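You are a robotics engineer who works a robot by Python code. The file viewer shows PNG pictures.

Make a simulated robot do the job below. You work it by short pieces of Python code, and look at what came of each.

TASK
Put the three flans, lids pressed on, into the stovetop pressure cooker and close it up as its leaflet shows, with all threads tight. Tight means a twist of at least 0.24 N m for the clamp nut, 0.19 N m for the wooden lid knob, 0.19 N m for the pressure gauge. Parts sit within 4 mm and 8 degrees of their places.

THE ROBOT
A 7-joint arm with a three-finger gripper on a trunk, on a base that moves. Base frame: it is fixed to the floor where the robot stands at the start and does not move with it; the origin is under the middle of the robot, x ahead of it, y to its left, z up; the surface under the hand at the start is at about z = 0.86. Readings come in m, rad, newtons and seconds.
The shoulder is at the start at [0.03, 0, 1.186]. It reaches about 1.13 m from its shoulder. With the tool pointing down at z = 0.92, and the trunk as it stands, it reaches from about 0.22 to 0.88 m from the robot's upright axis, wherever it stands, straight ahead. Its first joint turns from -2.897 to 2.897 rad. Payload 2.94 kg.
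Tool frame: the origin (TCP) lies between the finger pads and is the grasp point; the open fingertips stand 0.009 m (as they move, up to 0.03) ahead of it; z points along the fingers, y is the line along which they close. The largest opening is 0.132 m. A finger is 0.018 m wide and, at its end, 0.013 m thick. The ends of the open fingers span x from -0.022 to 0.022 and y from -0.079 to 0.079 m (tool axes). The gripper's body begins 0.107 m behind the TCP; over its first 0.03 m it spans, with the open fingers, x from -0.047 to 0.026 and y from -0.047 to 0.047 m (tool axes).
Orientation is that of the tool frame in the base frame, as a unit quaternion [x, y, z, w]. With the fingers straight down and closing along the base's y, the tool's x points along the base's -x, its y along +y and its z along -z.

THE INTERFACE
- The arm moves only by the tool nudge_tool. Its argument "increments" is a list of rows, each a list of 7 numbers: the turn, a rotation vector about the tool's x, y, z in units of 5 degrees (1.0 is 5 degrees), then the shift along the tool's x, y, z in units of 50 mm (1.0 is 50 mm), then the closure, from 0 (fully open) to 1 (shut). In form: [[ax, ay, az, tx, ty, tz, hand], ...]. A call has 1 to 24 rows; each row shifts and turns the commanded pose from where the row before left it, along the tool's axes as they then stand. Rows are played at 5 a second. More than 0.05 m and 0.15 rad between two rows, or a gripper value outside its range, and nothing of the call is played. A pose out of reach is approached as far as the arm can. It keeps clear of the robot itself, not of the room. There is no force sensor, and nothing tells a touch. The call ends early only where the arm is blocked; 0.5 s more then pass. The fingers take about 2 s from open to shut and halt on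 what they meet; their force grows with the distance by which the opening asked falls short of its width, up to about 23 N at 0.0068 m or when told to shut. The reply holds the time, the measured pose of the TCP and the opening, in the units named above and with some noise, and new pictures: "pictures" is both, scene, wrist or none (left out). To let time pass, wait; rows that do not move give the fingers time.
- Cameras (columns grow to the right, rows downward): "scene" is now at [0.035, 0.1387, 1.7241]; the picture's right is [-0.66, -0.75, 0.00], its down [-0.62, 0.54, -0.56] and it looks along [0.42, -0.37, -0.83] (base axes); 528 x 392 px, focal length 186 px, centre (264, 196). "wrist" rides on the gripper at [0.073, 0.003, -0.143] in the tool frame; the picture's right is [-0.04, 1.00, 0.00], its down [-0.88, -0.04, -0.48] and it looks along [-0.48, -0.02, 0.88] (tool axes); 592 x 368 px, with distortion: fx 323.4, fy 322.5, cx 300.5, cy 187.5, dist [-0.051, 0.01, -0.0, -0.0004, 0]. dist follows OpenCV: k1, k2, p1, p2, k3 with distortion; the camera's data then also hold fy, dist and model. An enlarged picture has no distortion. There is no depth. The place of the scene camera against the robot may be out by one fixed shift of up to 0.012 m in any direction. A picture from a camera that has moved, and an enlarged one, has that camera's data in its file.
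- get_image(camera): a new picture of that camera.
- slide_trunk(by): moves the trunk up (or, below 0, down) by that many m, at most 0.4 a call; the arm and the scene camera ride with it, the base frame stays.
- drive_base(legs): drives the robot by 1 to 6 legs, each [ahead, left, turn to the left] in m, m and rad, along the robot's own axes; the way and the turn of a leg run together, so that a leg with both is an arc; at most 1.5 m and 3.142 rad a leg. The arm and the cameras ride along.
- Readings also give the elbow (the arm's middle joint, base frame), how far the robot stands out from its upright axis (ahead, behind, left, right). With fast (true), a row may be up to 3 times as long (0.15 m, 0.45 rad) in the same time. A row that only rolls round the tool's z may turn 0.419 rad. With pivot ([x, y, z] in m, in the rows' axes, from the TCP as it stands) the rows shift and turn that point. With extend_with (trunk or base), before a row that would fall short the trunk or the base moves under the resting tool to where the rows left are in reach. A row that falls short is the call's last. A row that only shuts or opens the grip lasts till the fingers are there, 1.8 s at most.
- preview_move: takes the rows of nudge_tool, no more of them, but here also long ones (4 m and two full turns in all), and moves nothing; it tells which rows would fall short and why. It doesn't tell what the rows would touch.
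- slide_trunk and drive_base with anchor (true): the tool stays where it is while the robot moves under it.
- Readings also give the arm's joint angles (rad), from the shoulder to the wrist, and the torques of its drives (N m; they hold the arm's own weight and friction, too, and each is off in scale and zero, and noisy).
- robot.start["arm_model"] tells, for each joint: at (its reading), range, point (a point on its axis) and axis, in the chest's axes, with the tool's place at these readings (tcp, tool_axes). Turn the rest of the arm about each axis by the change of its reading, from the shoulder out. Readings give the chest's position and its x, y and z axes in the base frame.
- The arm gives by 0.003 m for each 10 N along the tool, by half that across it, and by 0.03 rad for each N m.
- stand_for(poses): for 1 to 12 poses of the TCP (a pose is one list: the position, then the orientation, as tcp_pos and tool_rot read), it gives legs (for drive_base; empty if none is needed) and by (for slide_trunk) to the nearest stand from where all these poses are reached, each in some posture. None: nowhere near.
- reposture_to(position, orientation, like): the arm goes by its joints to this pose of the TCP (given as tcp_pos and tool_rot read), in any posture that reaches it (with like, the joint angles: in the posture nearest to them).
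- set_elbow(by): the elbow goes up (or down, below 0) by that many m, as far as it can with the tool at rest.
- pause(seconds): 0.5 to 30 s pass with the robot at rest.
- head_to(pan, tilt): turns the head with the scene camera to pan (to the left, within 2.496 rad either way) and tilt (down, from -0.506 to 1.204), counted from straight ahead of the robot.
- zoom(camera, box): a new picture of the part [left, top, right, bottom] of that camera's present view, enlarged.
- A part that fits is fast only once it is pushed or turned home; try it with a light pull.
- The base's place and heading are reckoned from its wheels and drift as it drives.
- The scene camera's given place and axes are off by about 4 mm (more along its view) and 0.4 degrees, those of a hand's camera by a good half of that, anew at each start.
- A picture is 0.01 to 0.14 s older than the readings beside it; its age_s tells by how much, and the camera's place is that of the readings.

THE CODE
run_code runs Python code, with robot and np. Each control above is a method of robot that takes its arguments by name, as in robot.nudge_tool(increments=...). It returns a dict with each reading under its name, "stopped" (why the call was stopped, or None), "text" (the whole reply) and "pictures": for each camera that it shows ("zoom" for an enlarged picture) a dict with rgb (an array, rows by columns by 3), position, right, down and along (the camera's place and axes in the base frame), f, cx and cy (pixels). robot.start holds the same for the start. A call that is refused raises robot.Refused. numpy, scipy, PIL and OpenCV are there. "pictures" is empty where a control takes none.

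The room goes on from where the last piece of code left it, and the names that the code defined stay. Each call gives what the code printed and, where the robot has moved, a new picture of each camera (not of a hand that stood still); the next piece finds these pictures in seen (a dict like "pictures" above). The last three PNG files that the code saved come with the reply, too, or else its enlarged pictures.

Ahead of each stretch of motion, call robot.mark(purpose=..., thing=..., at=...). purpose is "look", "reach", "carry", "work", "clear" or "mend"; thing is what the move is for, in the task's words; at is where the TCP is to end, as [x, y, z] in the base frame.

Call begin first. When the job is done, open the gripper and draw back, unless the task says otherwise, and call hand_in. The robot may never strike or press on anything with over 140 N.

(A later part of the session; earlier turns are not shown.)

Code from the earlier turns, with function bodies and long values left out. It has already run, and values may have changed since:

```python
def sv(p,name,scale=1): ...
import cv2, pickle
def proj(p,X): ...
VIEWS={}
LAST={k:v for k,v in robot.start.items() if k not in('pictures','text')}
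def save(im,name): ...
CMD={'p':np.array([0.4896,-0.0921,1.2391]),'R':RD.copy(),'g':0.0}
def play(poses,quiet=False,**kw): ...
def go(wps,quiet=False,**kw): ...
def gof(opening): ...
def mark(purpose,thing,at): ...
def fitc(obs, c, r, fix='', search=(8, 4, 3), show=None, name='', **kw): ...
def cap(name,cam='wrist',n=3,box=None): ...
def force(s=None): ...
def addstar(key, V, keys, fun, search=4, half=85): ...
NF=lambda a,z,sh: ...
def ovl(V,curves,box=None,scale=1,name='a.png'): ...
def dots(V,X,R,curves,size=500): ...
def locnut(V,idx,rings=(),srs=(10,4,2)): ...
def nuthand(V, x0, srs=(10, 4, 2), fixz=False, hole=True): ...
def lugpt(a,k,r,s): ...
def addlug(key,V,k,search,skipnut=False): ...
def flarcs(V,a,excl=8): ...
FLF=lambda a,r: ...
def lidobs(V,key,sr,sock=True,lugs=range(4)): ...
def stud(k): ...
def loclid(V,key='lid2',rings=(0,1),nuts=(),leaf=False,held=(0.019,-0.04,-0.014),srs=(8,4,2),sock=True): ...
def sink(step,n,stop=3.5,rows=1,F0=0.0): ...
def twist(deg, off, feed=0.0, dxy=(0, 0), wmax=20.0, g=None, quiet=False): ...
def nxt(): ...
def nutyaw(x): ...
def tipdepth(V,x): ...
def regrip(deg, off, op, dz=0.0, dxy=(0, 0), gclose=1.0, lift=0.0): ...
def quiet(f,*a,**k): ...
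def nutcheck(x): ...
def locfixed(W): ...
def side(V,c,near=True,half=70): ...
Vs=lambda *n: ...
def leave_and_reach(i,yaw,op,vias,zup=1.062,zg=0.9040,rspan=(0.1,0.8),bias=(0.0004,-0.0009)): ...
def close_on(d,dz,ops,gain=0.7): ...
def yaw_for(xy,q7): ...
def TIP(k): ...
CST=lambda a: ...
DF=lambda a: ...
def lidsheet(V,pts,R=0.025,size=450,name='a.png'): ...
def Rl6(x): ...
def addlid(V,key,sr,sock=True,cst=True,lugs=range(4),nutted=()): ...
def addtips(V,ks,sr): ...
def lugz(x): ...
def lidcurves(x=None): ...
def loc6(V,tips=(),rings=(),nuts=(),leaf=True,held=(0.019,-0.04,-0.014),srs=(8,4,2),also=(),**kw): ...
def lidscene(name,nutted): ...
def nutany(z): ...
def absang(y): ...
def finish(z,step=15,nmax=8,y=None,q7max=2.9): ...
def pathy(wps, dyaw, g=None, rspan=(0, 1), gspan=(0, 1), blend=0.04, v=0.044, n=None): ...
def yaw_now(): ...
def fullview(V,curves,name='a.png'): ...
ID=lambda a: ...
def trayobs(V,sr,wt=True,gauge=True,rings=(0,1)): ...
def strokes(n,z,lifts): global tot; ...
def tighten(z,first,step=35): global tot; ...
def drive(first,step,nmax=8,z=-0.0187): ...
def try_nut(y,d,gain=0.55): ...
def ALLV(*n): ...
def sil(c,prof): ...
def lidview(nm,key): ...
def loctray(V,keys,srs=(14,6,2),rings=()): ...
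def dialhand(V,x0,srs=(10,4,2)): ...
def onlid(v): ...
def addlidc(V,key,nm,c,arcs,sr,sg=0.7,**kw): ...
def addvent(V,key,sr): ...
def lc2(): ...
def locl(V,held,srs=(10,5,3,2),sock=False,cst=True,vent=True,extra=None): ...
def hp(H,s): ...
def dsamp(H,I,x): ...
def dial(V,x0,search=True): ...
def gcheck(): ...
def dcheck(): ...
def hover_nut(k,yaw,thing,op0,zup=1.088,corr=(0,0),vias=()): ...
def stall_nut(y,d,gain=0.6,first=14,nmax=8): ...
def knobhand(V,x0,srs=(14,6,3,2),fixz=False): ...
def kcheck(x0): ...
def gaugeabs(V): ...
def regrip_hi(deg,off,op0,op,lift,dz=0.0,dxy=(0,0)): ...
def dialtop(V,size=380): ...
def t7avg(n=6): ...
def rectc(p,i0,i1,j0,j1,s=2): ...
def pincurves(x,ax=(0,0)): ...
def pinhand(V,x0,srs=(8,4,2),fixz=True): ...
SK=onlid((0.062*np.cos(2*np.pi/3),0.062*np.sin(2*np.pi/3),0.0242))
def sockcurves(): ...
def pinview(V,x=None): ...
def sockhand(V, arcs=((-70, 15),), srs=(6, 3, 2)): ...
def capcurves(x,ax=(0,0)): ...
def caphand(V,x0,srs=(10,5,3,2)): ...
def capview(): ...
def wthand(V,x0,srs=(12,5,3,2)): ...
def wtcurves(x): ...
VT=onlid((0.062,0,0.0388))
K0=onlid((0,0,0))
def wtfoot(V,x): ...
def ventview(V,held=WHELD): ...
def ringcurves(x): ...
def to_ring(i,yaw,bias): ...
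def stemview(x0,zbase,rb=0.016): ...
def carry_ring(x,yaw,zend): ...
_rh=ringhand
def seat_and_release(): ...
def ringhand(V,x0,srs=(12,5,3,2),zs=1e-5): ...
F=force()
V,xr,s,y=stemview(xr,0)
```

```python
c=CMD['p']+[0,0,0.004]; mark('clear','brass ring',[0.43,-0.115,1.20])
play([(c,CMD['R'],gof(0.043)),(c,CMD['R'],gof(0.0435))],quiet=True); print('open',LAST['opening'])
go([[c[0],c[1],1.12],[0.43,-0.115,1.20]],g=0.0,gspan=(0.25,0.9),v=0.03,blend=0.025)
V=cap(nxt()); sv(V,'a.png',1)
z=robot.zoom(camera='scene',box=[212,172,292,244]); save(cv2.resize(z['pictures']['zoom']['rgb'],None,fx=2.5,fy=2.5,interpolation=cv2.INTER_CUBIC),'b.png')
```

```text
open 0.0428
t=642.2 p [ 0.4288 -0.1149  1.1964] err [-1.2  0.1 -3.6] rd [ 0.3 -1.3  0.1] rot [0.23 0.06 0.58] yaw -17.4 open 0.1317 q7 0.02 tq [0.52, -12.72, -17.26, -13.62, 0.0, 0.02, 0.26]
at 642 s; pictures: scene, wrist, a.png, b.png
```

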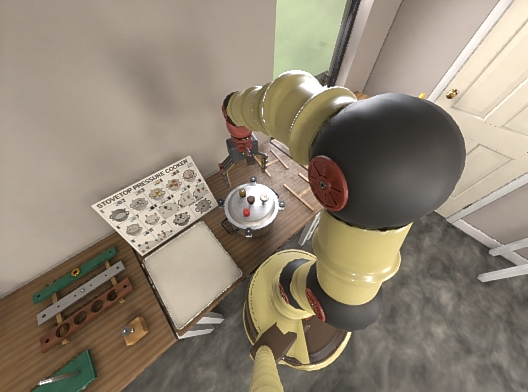

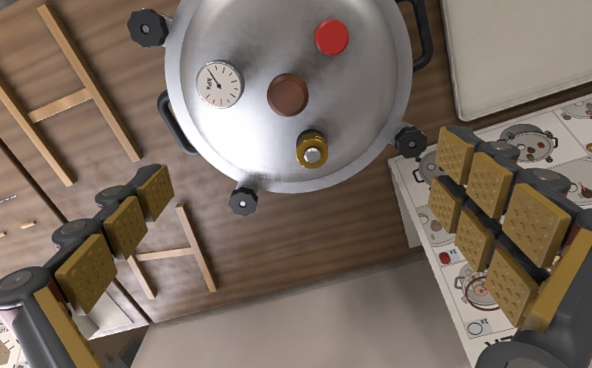

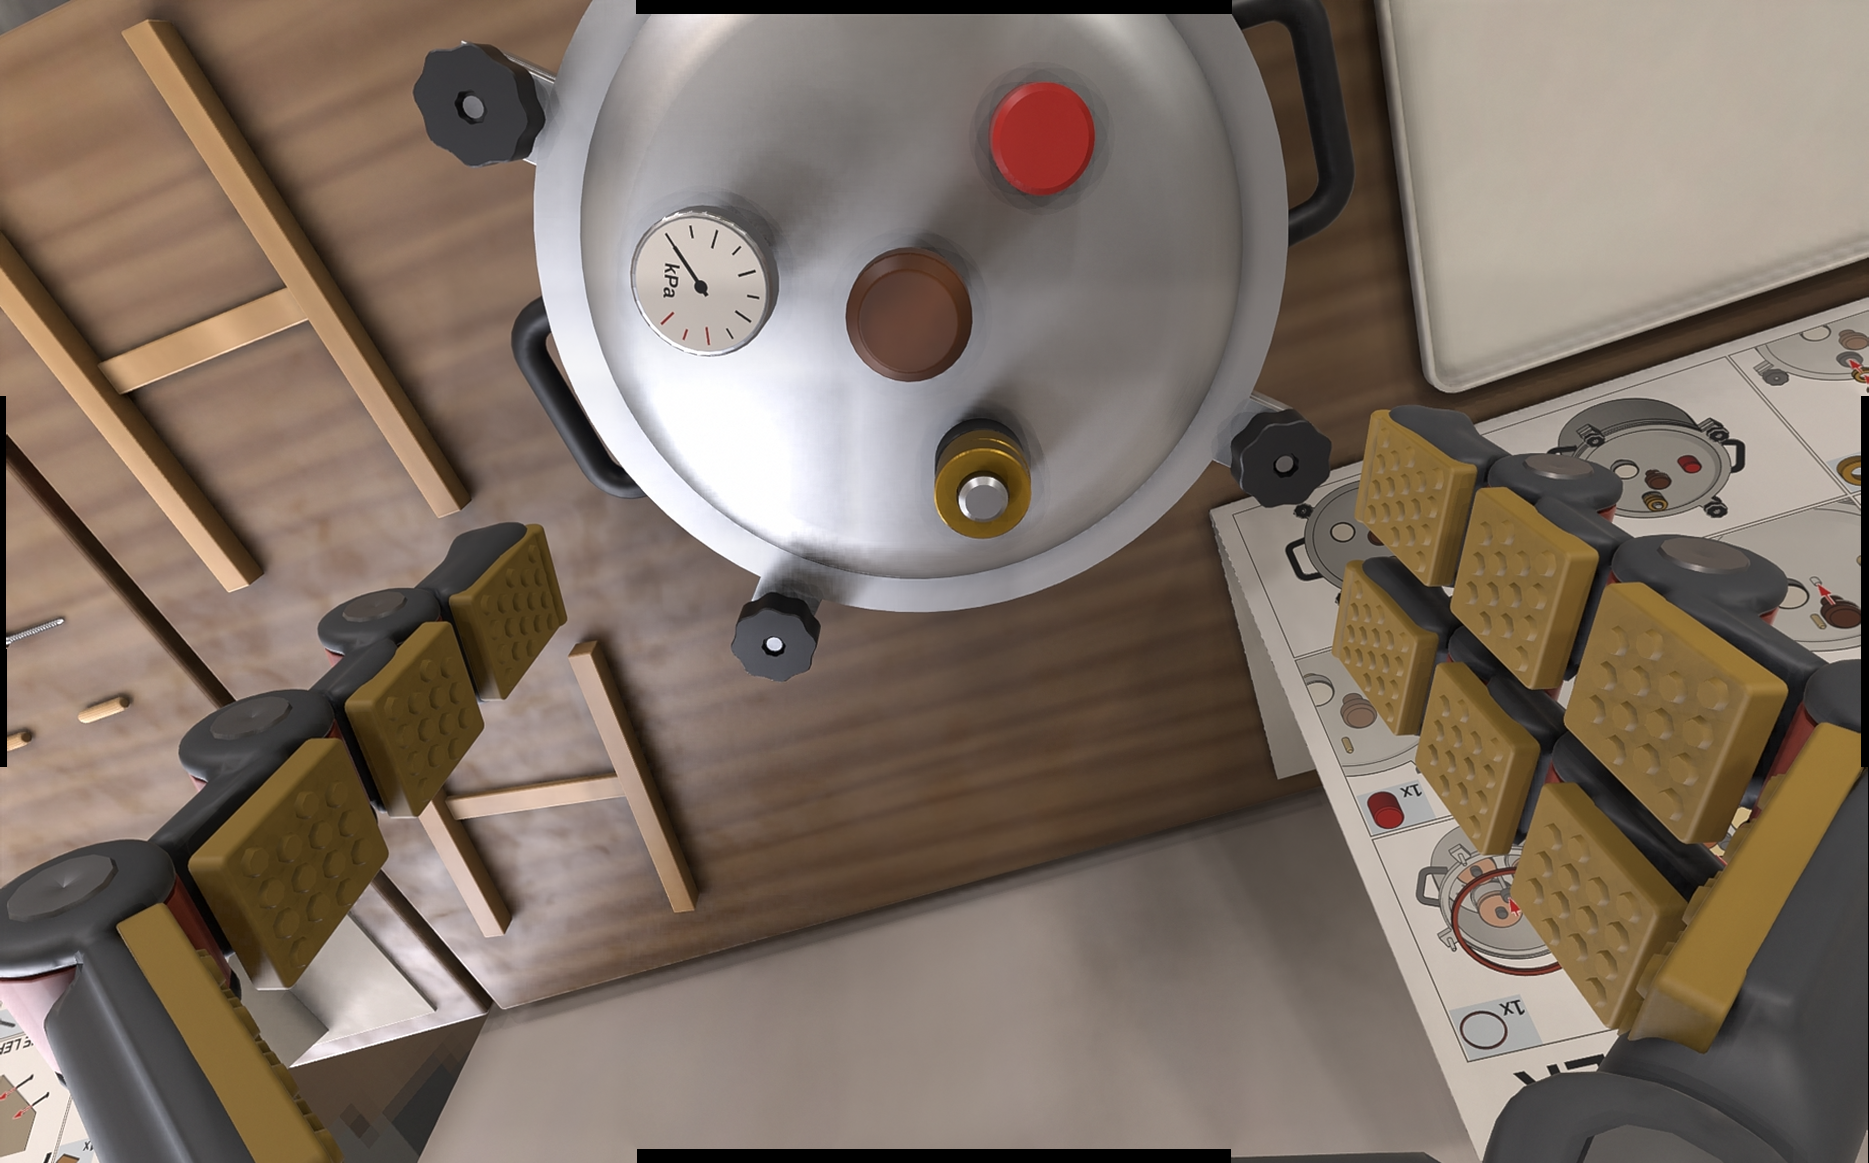

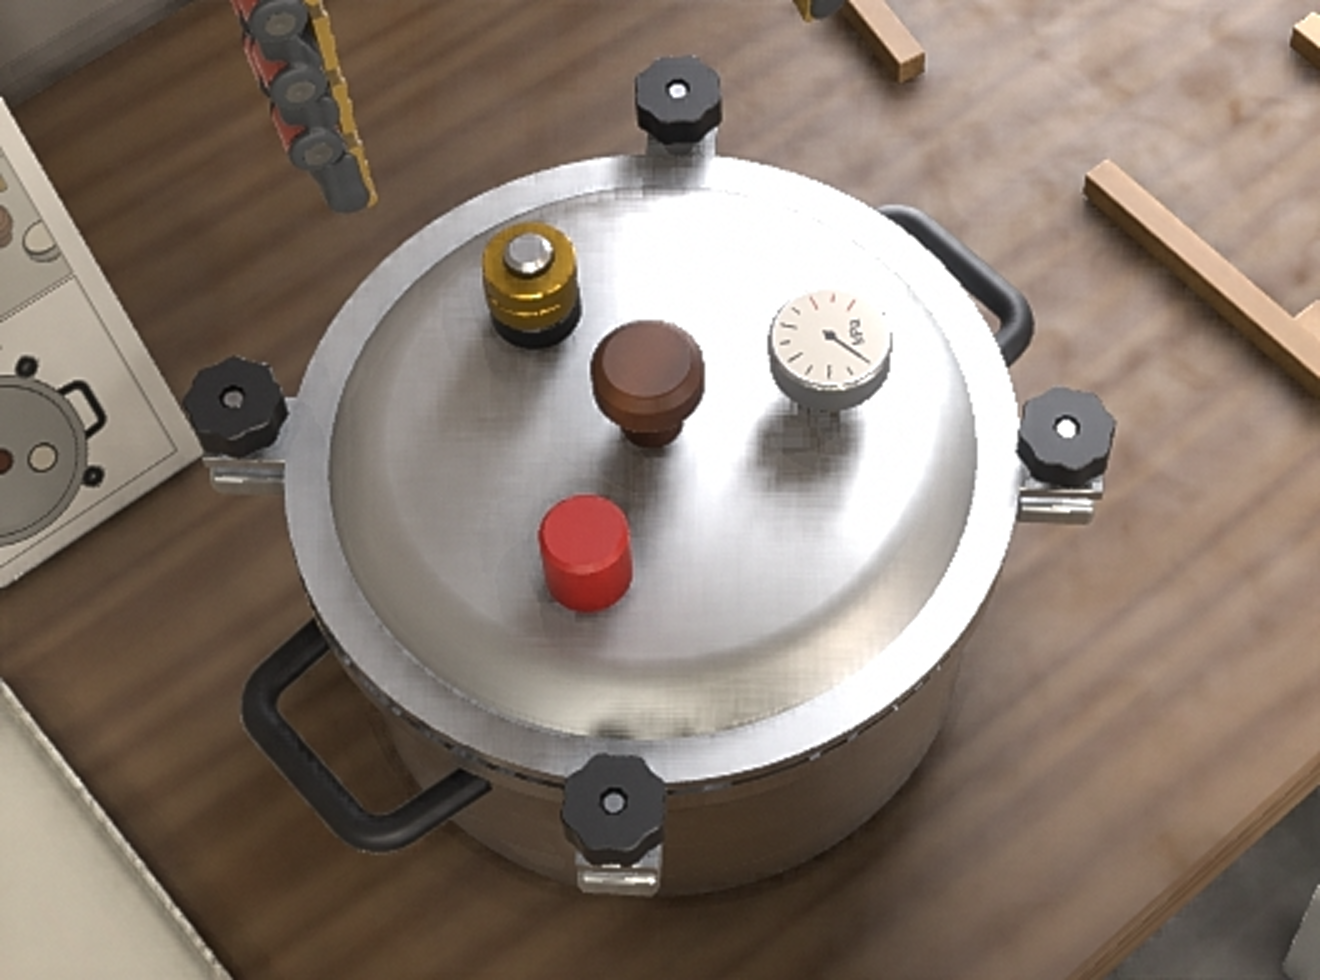

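```python
V['valid']=np.ones_like(V['valid']); quiet(locl,V,None,srs=(20,8,3,2),sock=False,cst=False,vent=False)
Vf=dict(V,valid=np.ones_like(V['valid']))
for nm,c,r_ in (('cap',[*SK[:2],1.0357],0.0145),('knob',[*K0[:2],1.0424],0.019),('stem',[*VT[:2],1.0476],0.006),('top ring',[*VT[:2],1.041],0.016)):
    x=quiet(fitc,[Vf],c,r_,fix='z',search=(6,3,2),step=8); print(nm,'off mm',np.round((x[:2]-c[:2])*1e3,1),'r %.1f'%(x[3]*1e3))
gaugeabs(V)
def topdown(V,c,R=0.022,size=300):
    g=np.linspace(-R,R,size); yy,xx=np.meshgrid(-g,-g)
    P=np.stack([c[0]+xx,c[1]+yy,np.full_like(xx,c[2])],-1).reshape(-1,3)
    uv=proj(V,P).reshape(size,size,2).astype(np.float32); return cv2.remap(V['rgb'],uv[...,0],uv[...,1],cv2.INTER_CUBIC)
rows=[]
for k,old in ((0,'w103'),(2,'w103'),(3,'w110')):
    a=topdown(VIEWS[old],[*stud(k)[:2],1.015]); b=topdown(V,[*stud(k)[:2],1.015])
    ga,gb=[cv2.cvtColor(i,cv2.COLOR_RGB2GRAY) for i in (a,b)]
    rows.append(np.hstack([a,b,np.dstack([ga,gb,gb])]))
save(np.clip(np.vstack(rows)*1.6,0,255).astype(np.uint8),'a.png')
S0=VIEWS['s0']; z=robot.get_image(camera='scene')['pictures']['scene']
save(np.hstack([cv2.resize(robot.start['pictures']['scene']['rgb'],None,fx=1.8,fy=1.8),cv2.resize(z['rgb'],None,fx=1.8,fy=1.8)]),'b.png')
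```

```text
cap off mm [ 1. -0.] r 14.5
knob off mm [ 0.3 -0.2] r 19.1
stem off mm [ 0.  -0.1] r 6.0
top ring off mm [ 0.  -0.1] r 16.0
     gauge heading 139.0
at 642 s; pictures: a.png, b.png
```

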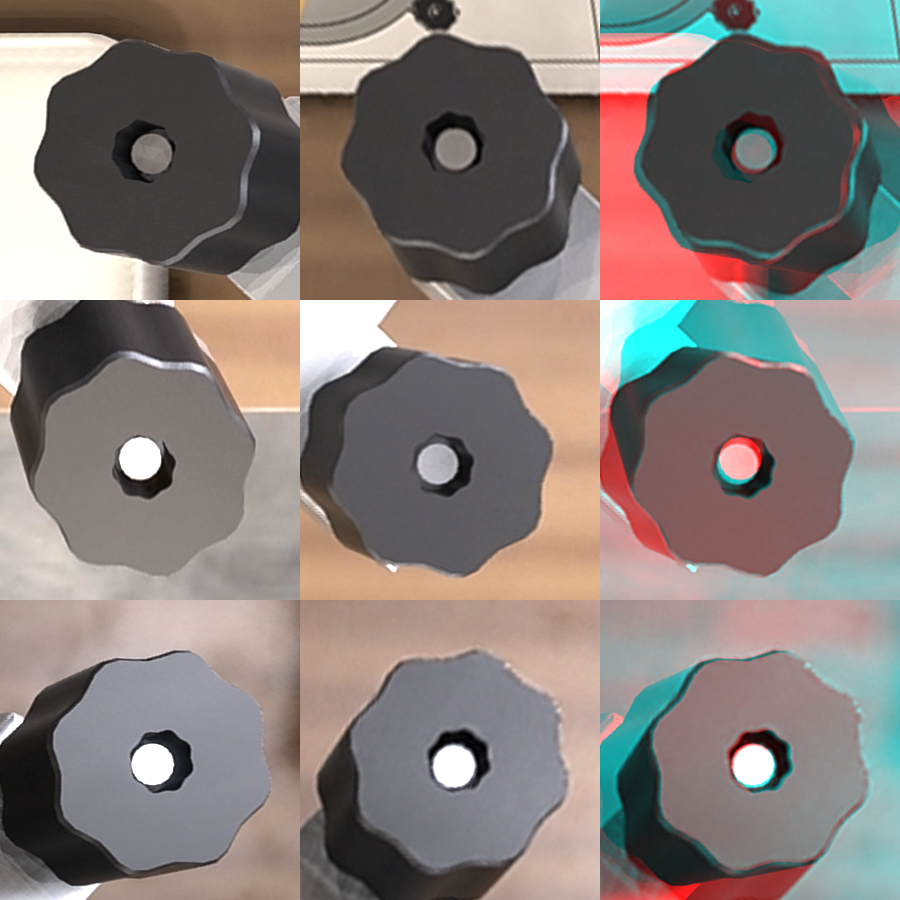

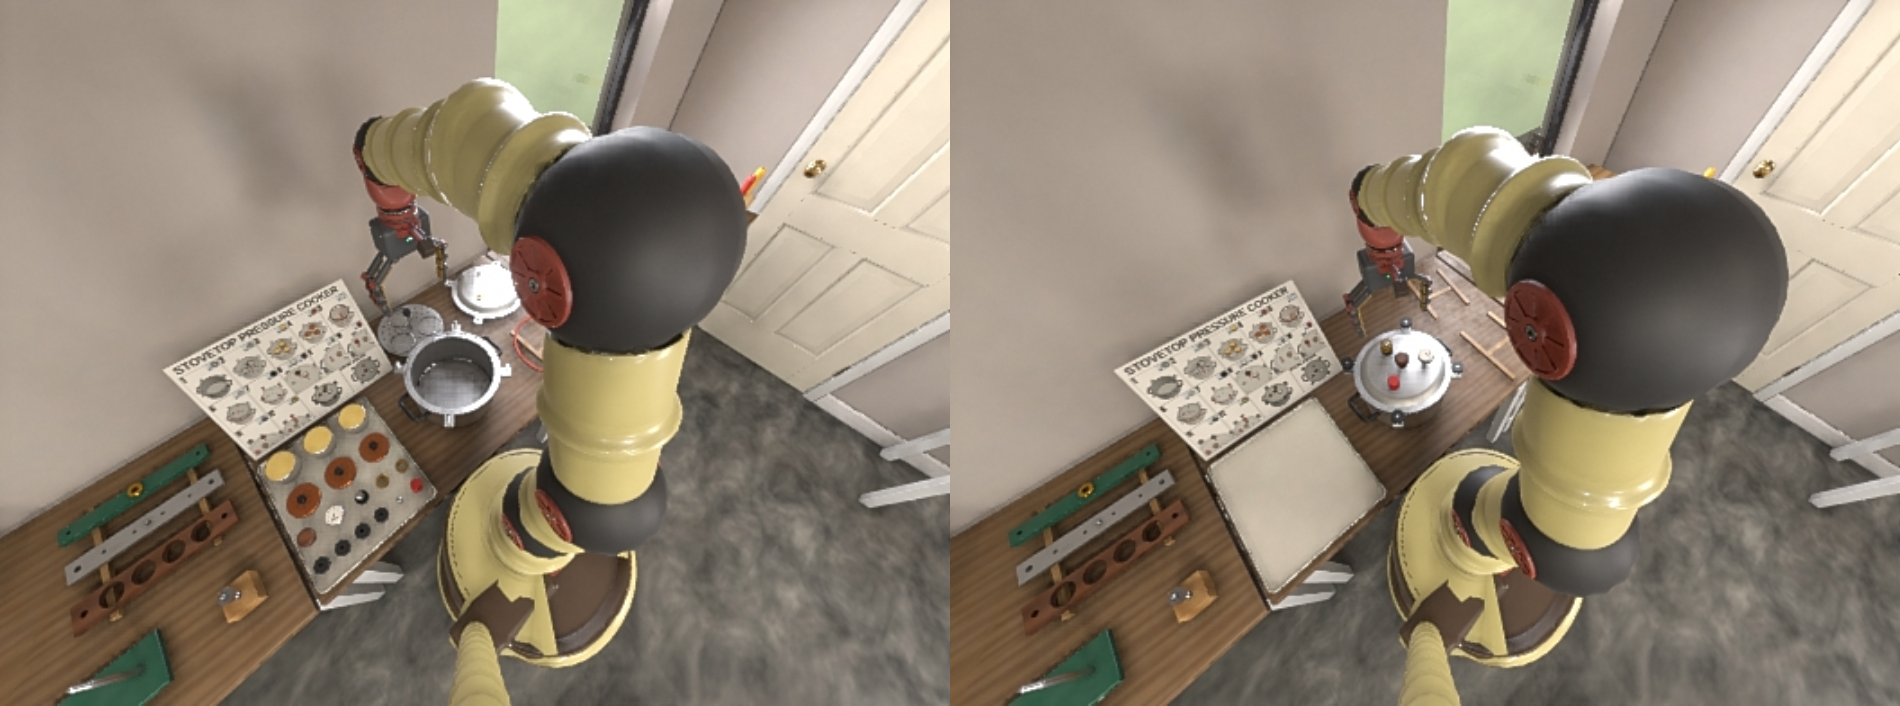

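Request:
hand_in()

```text
Handed in.
```

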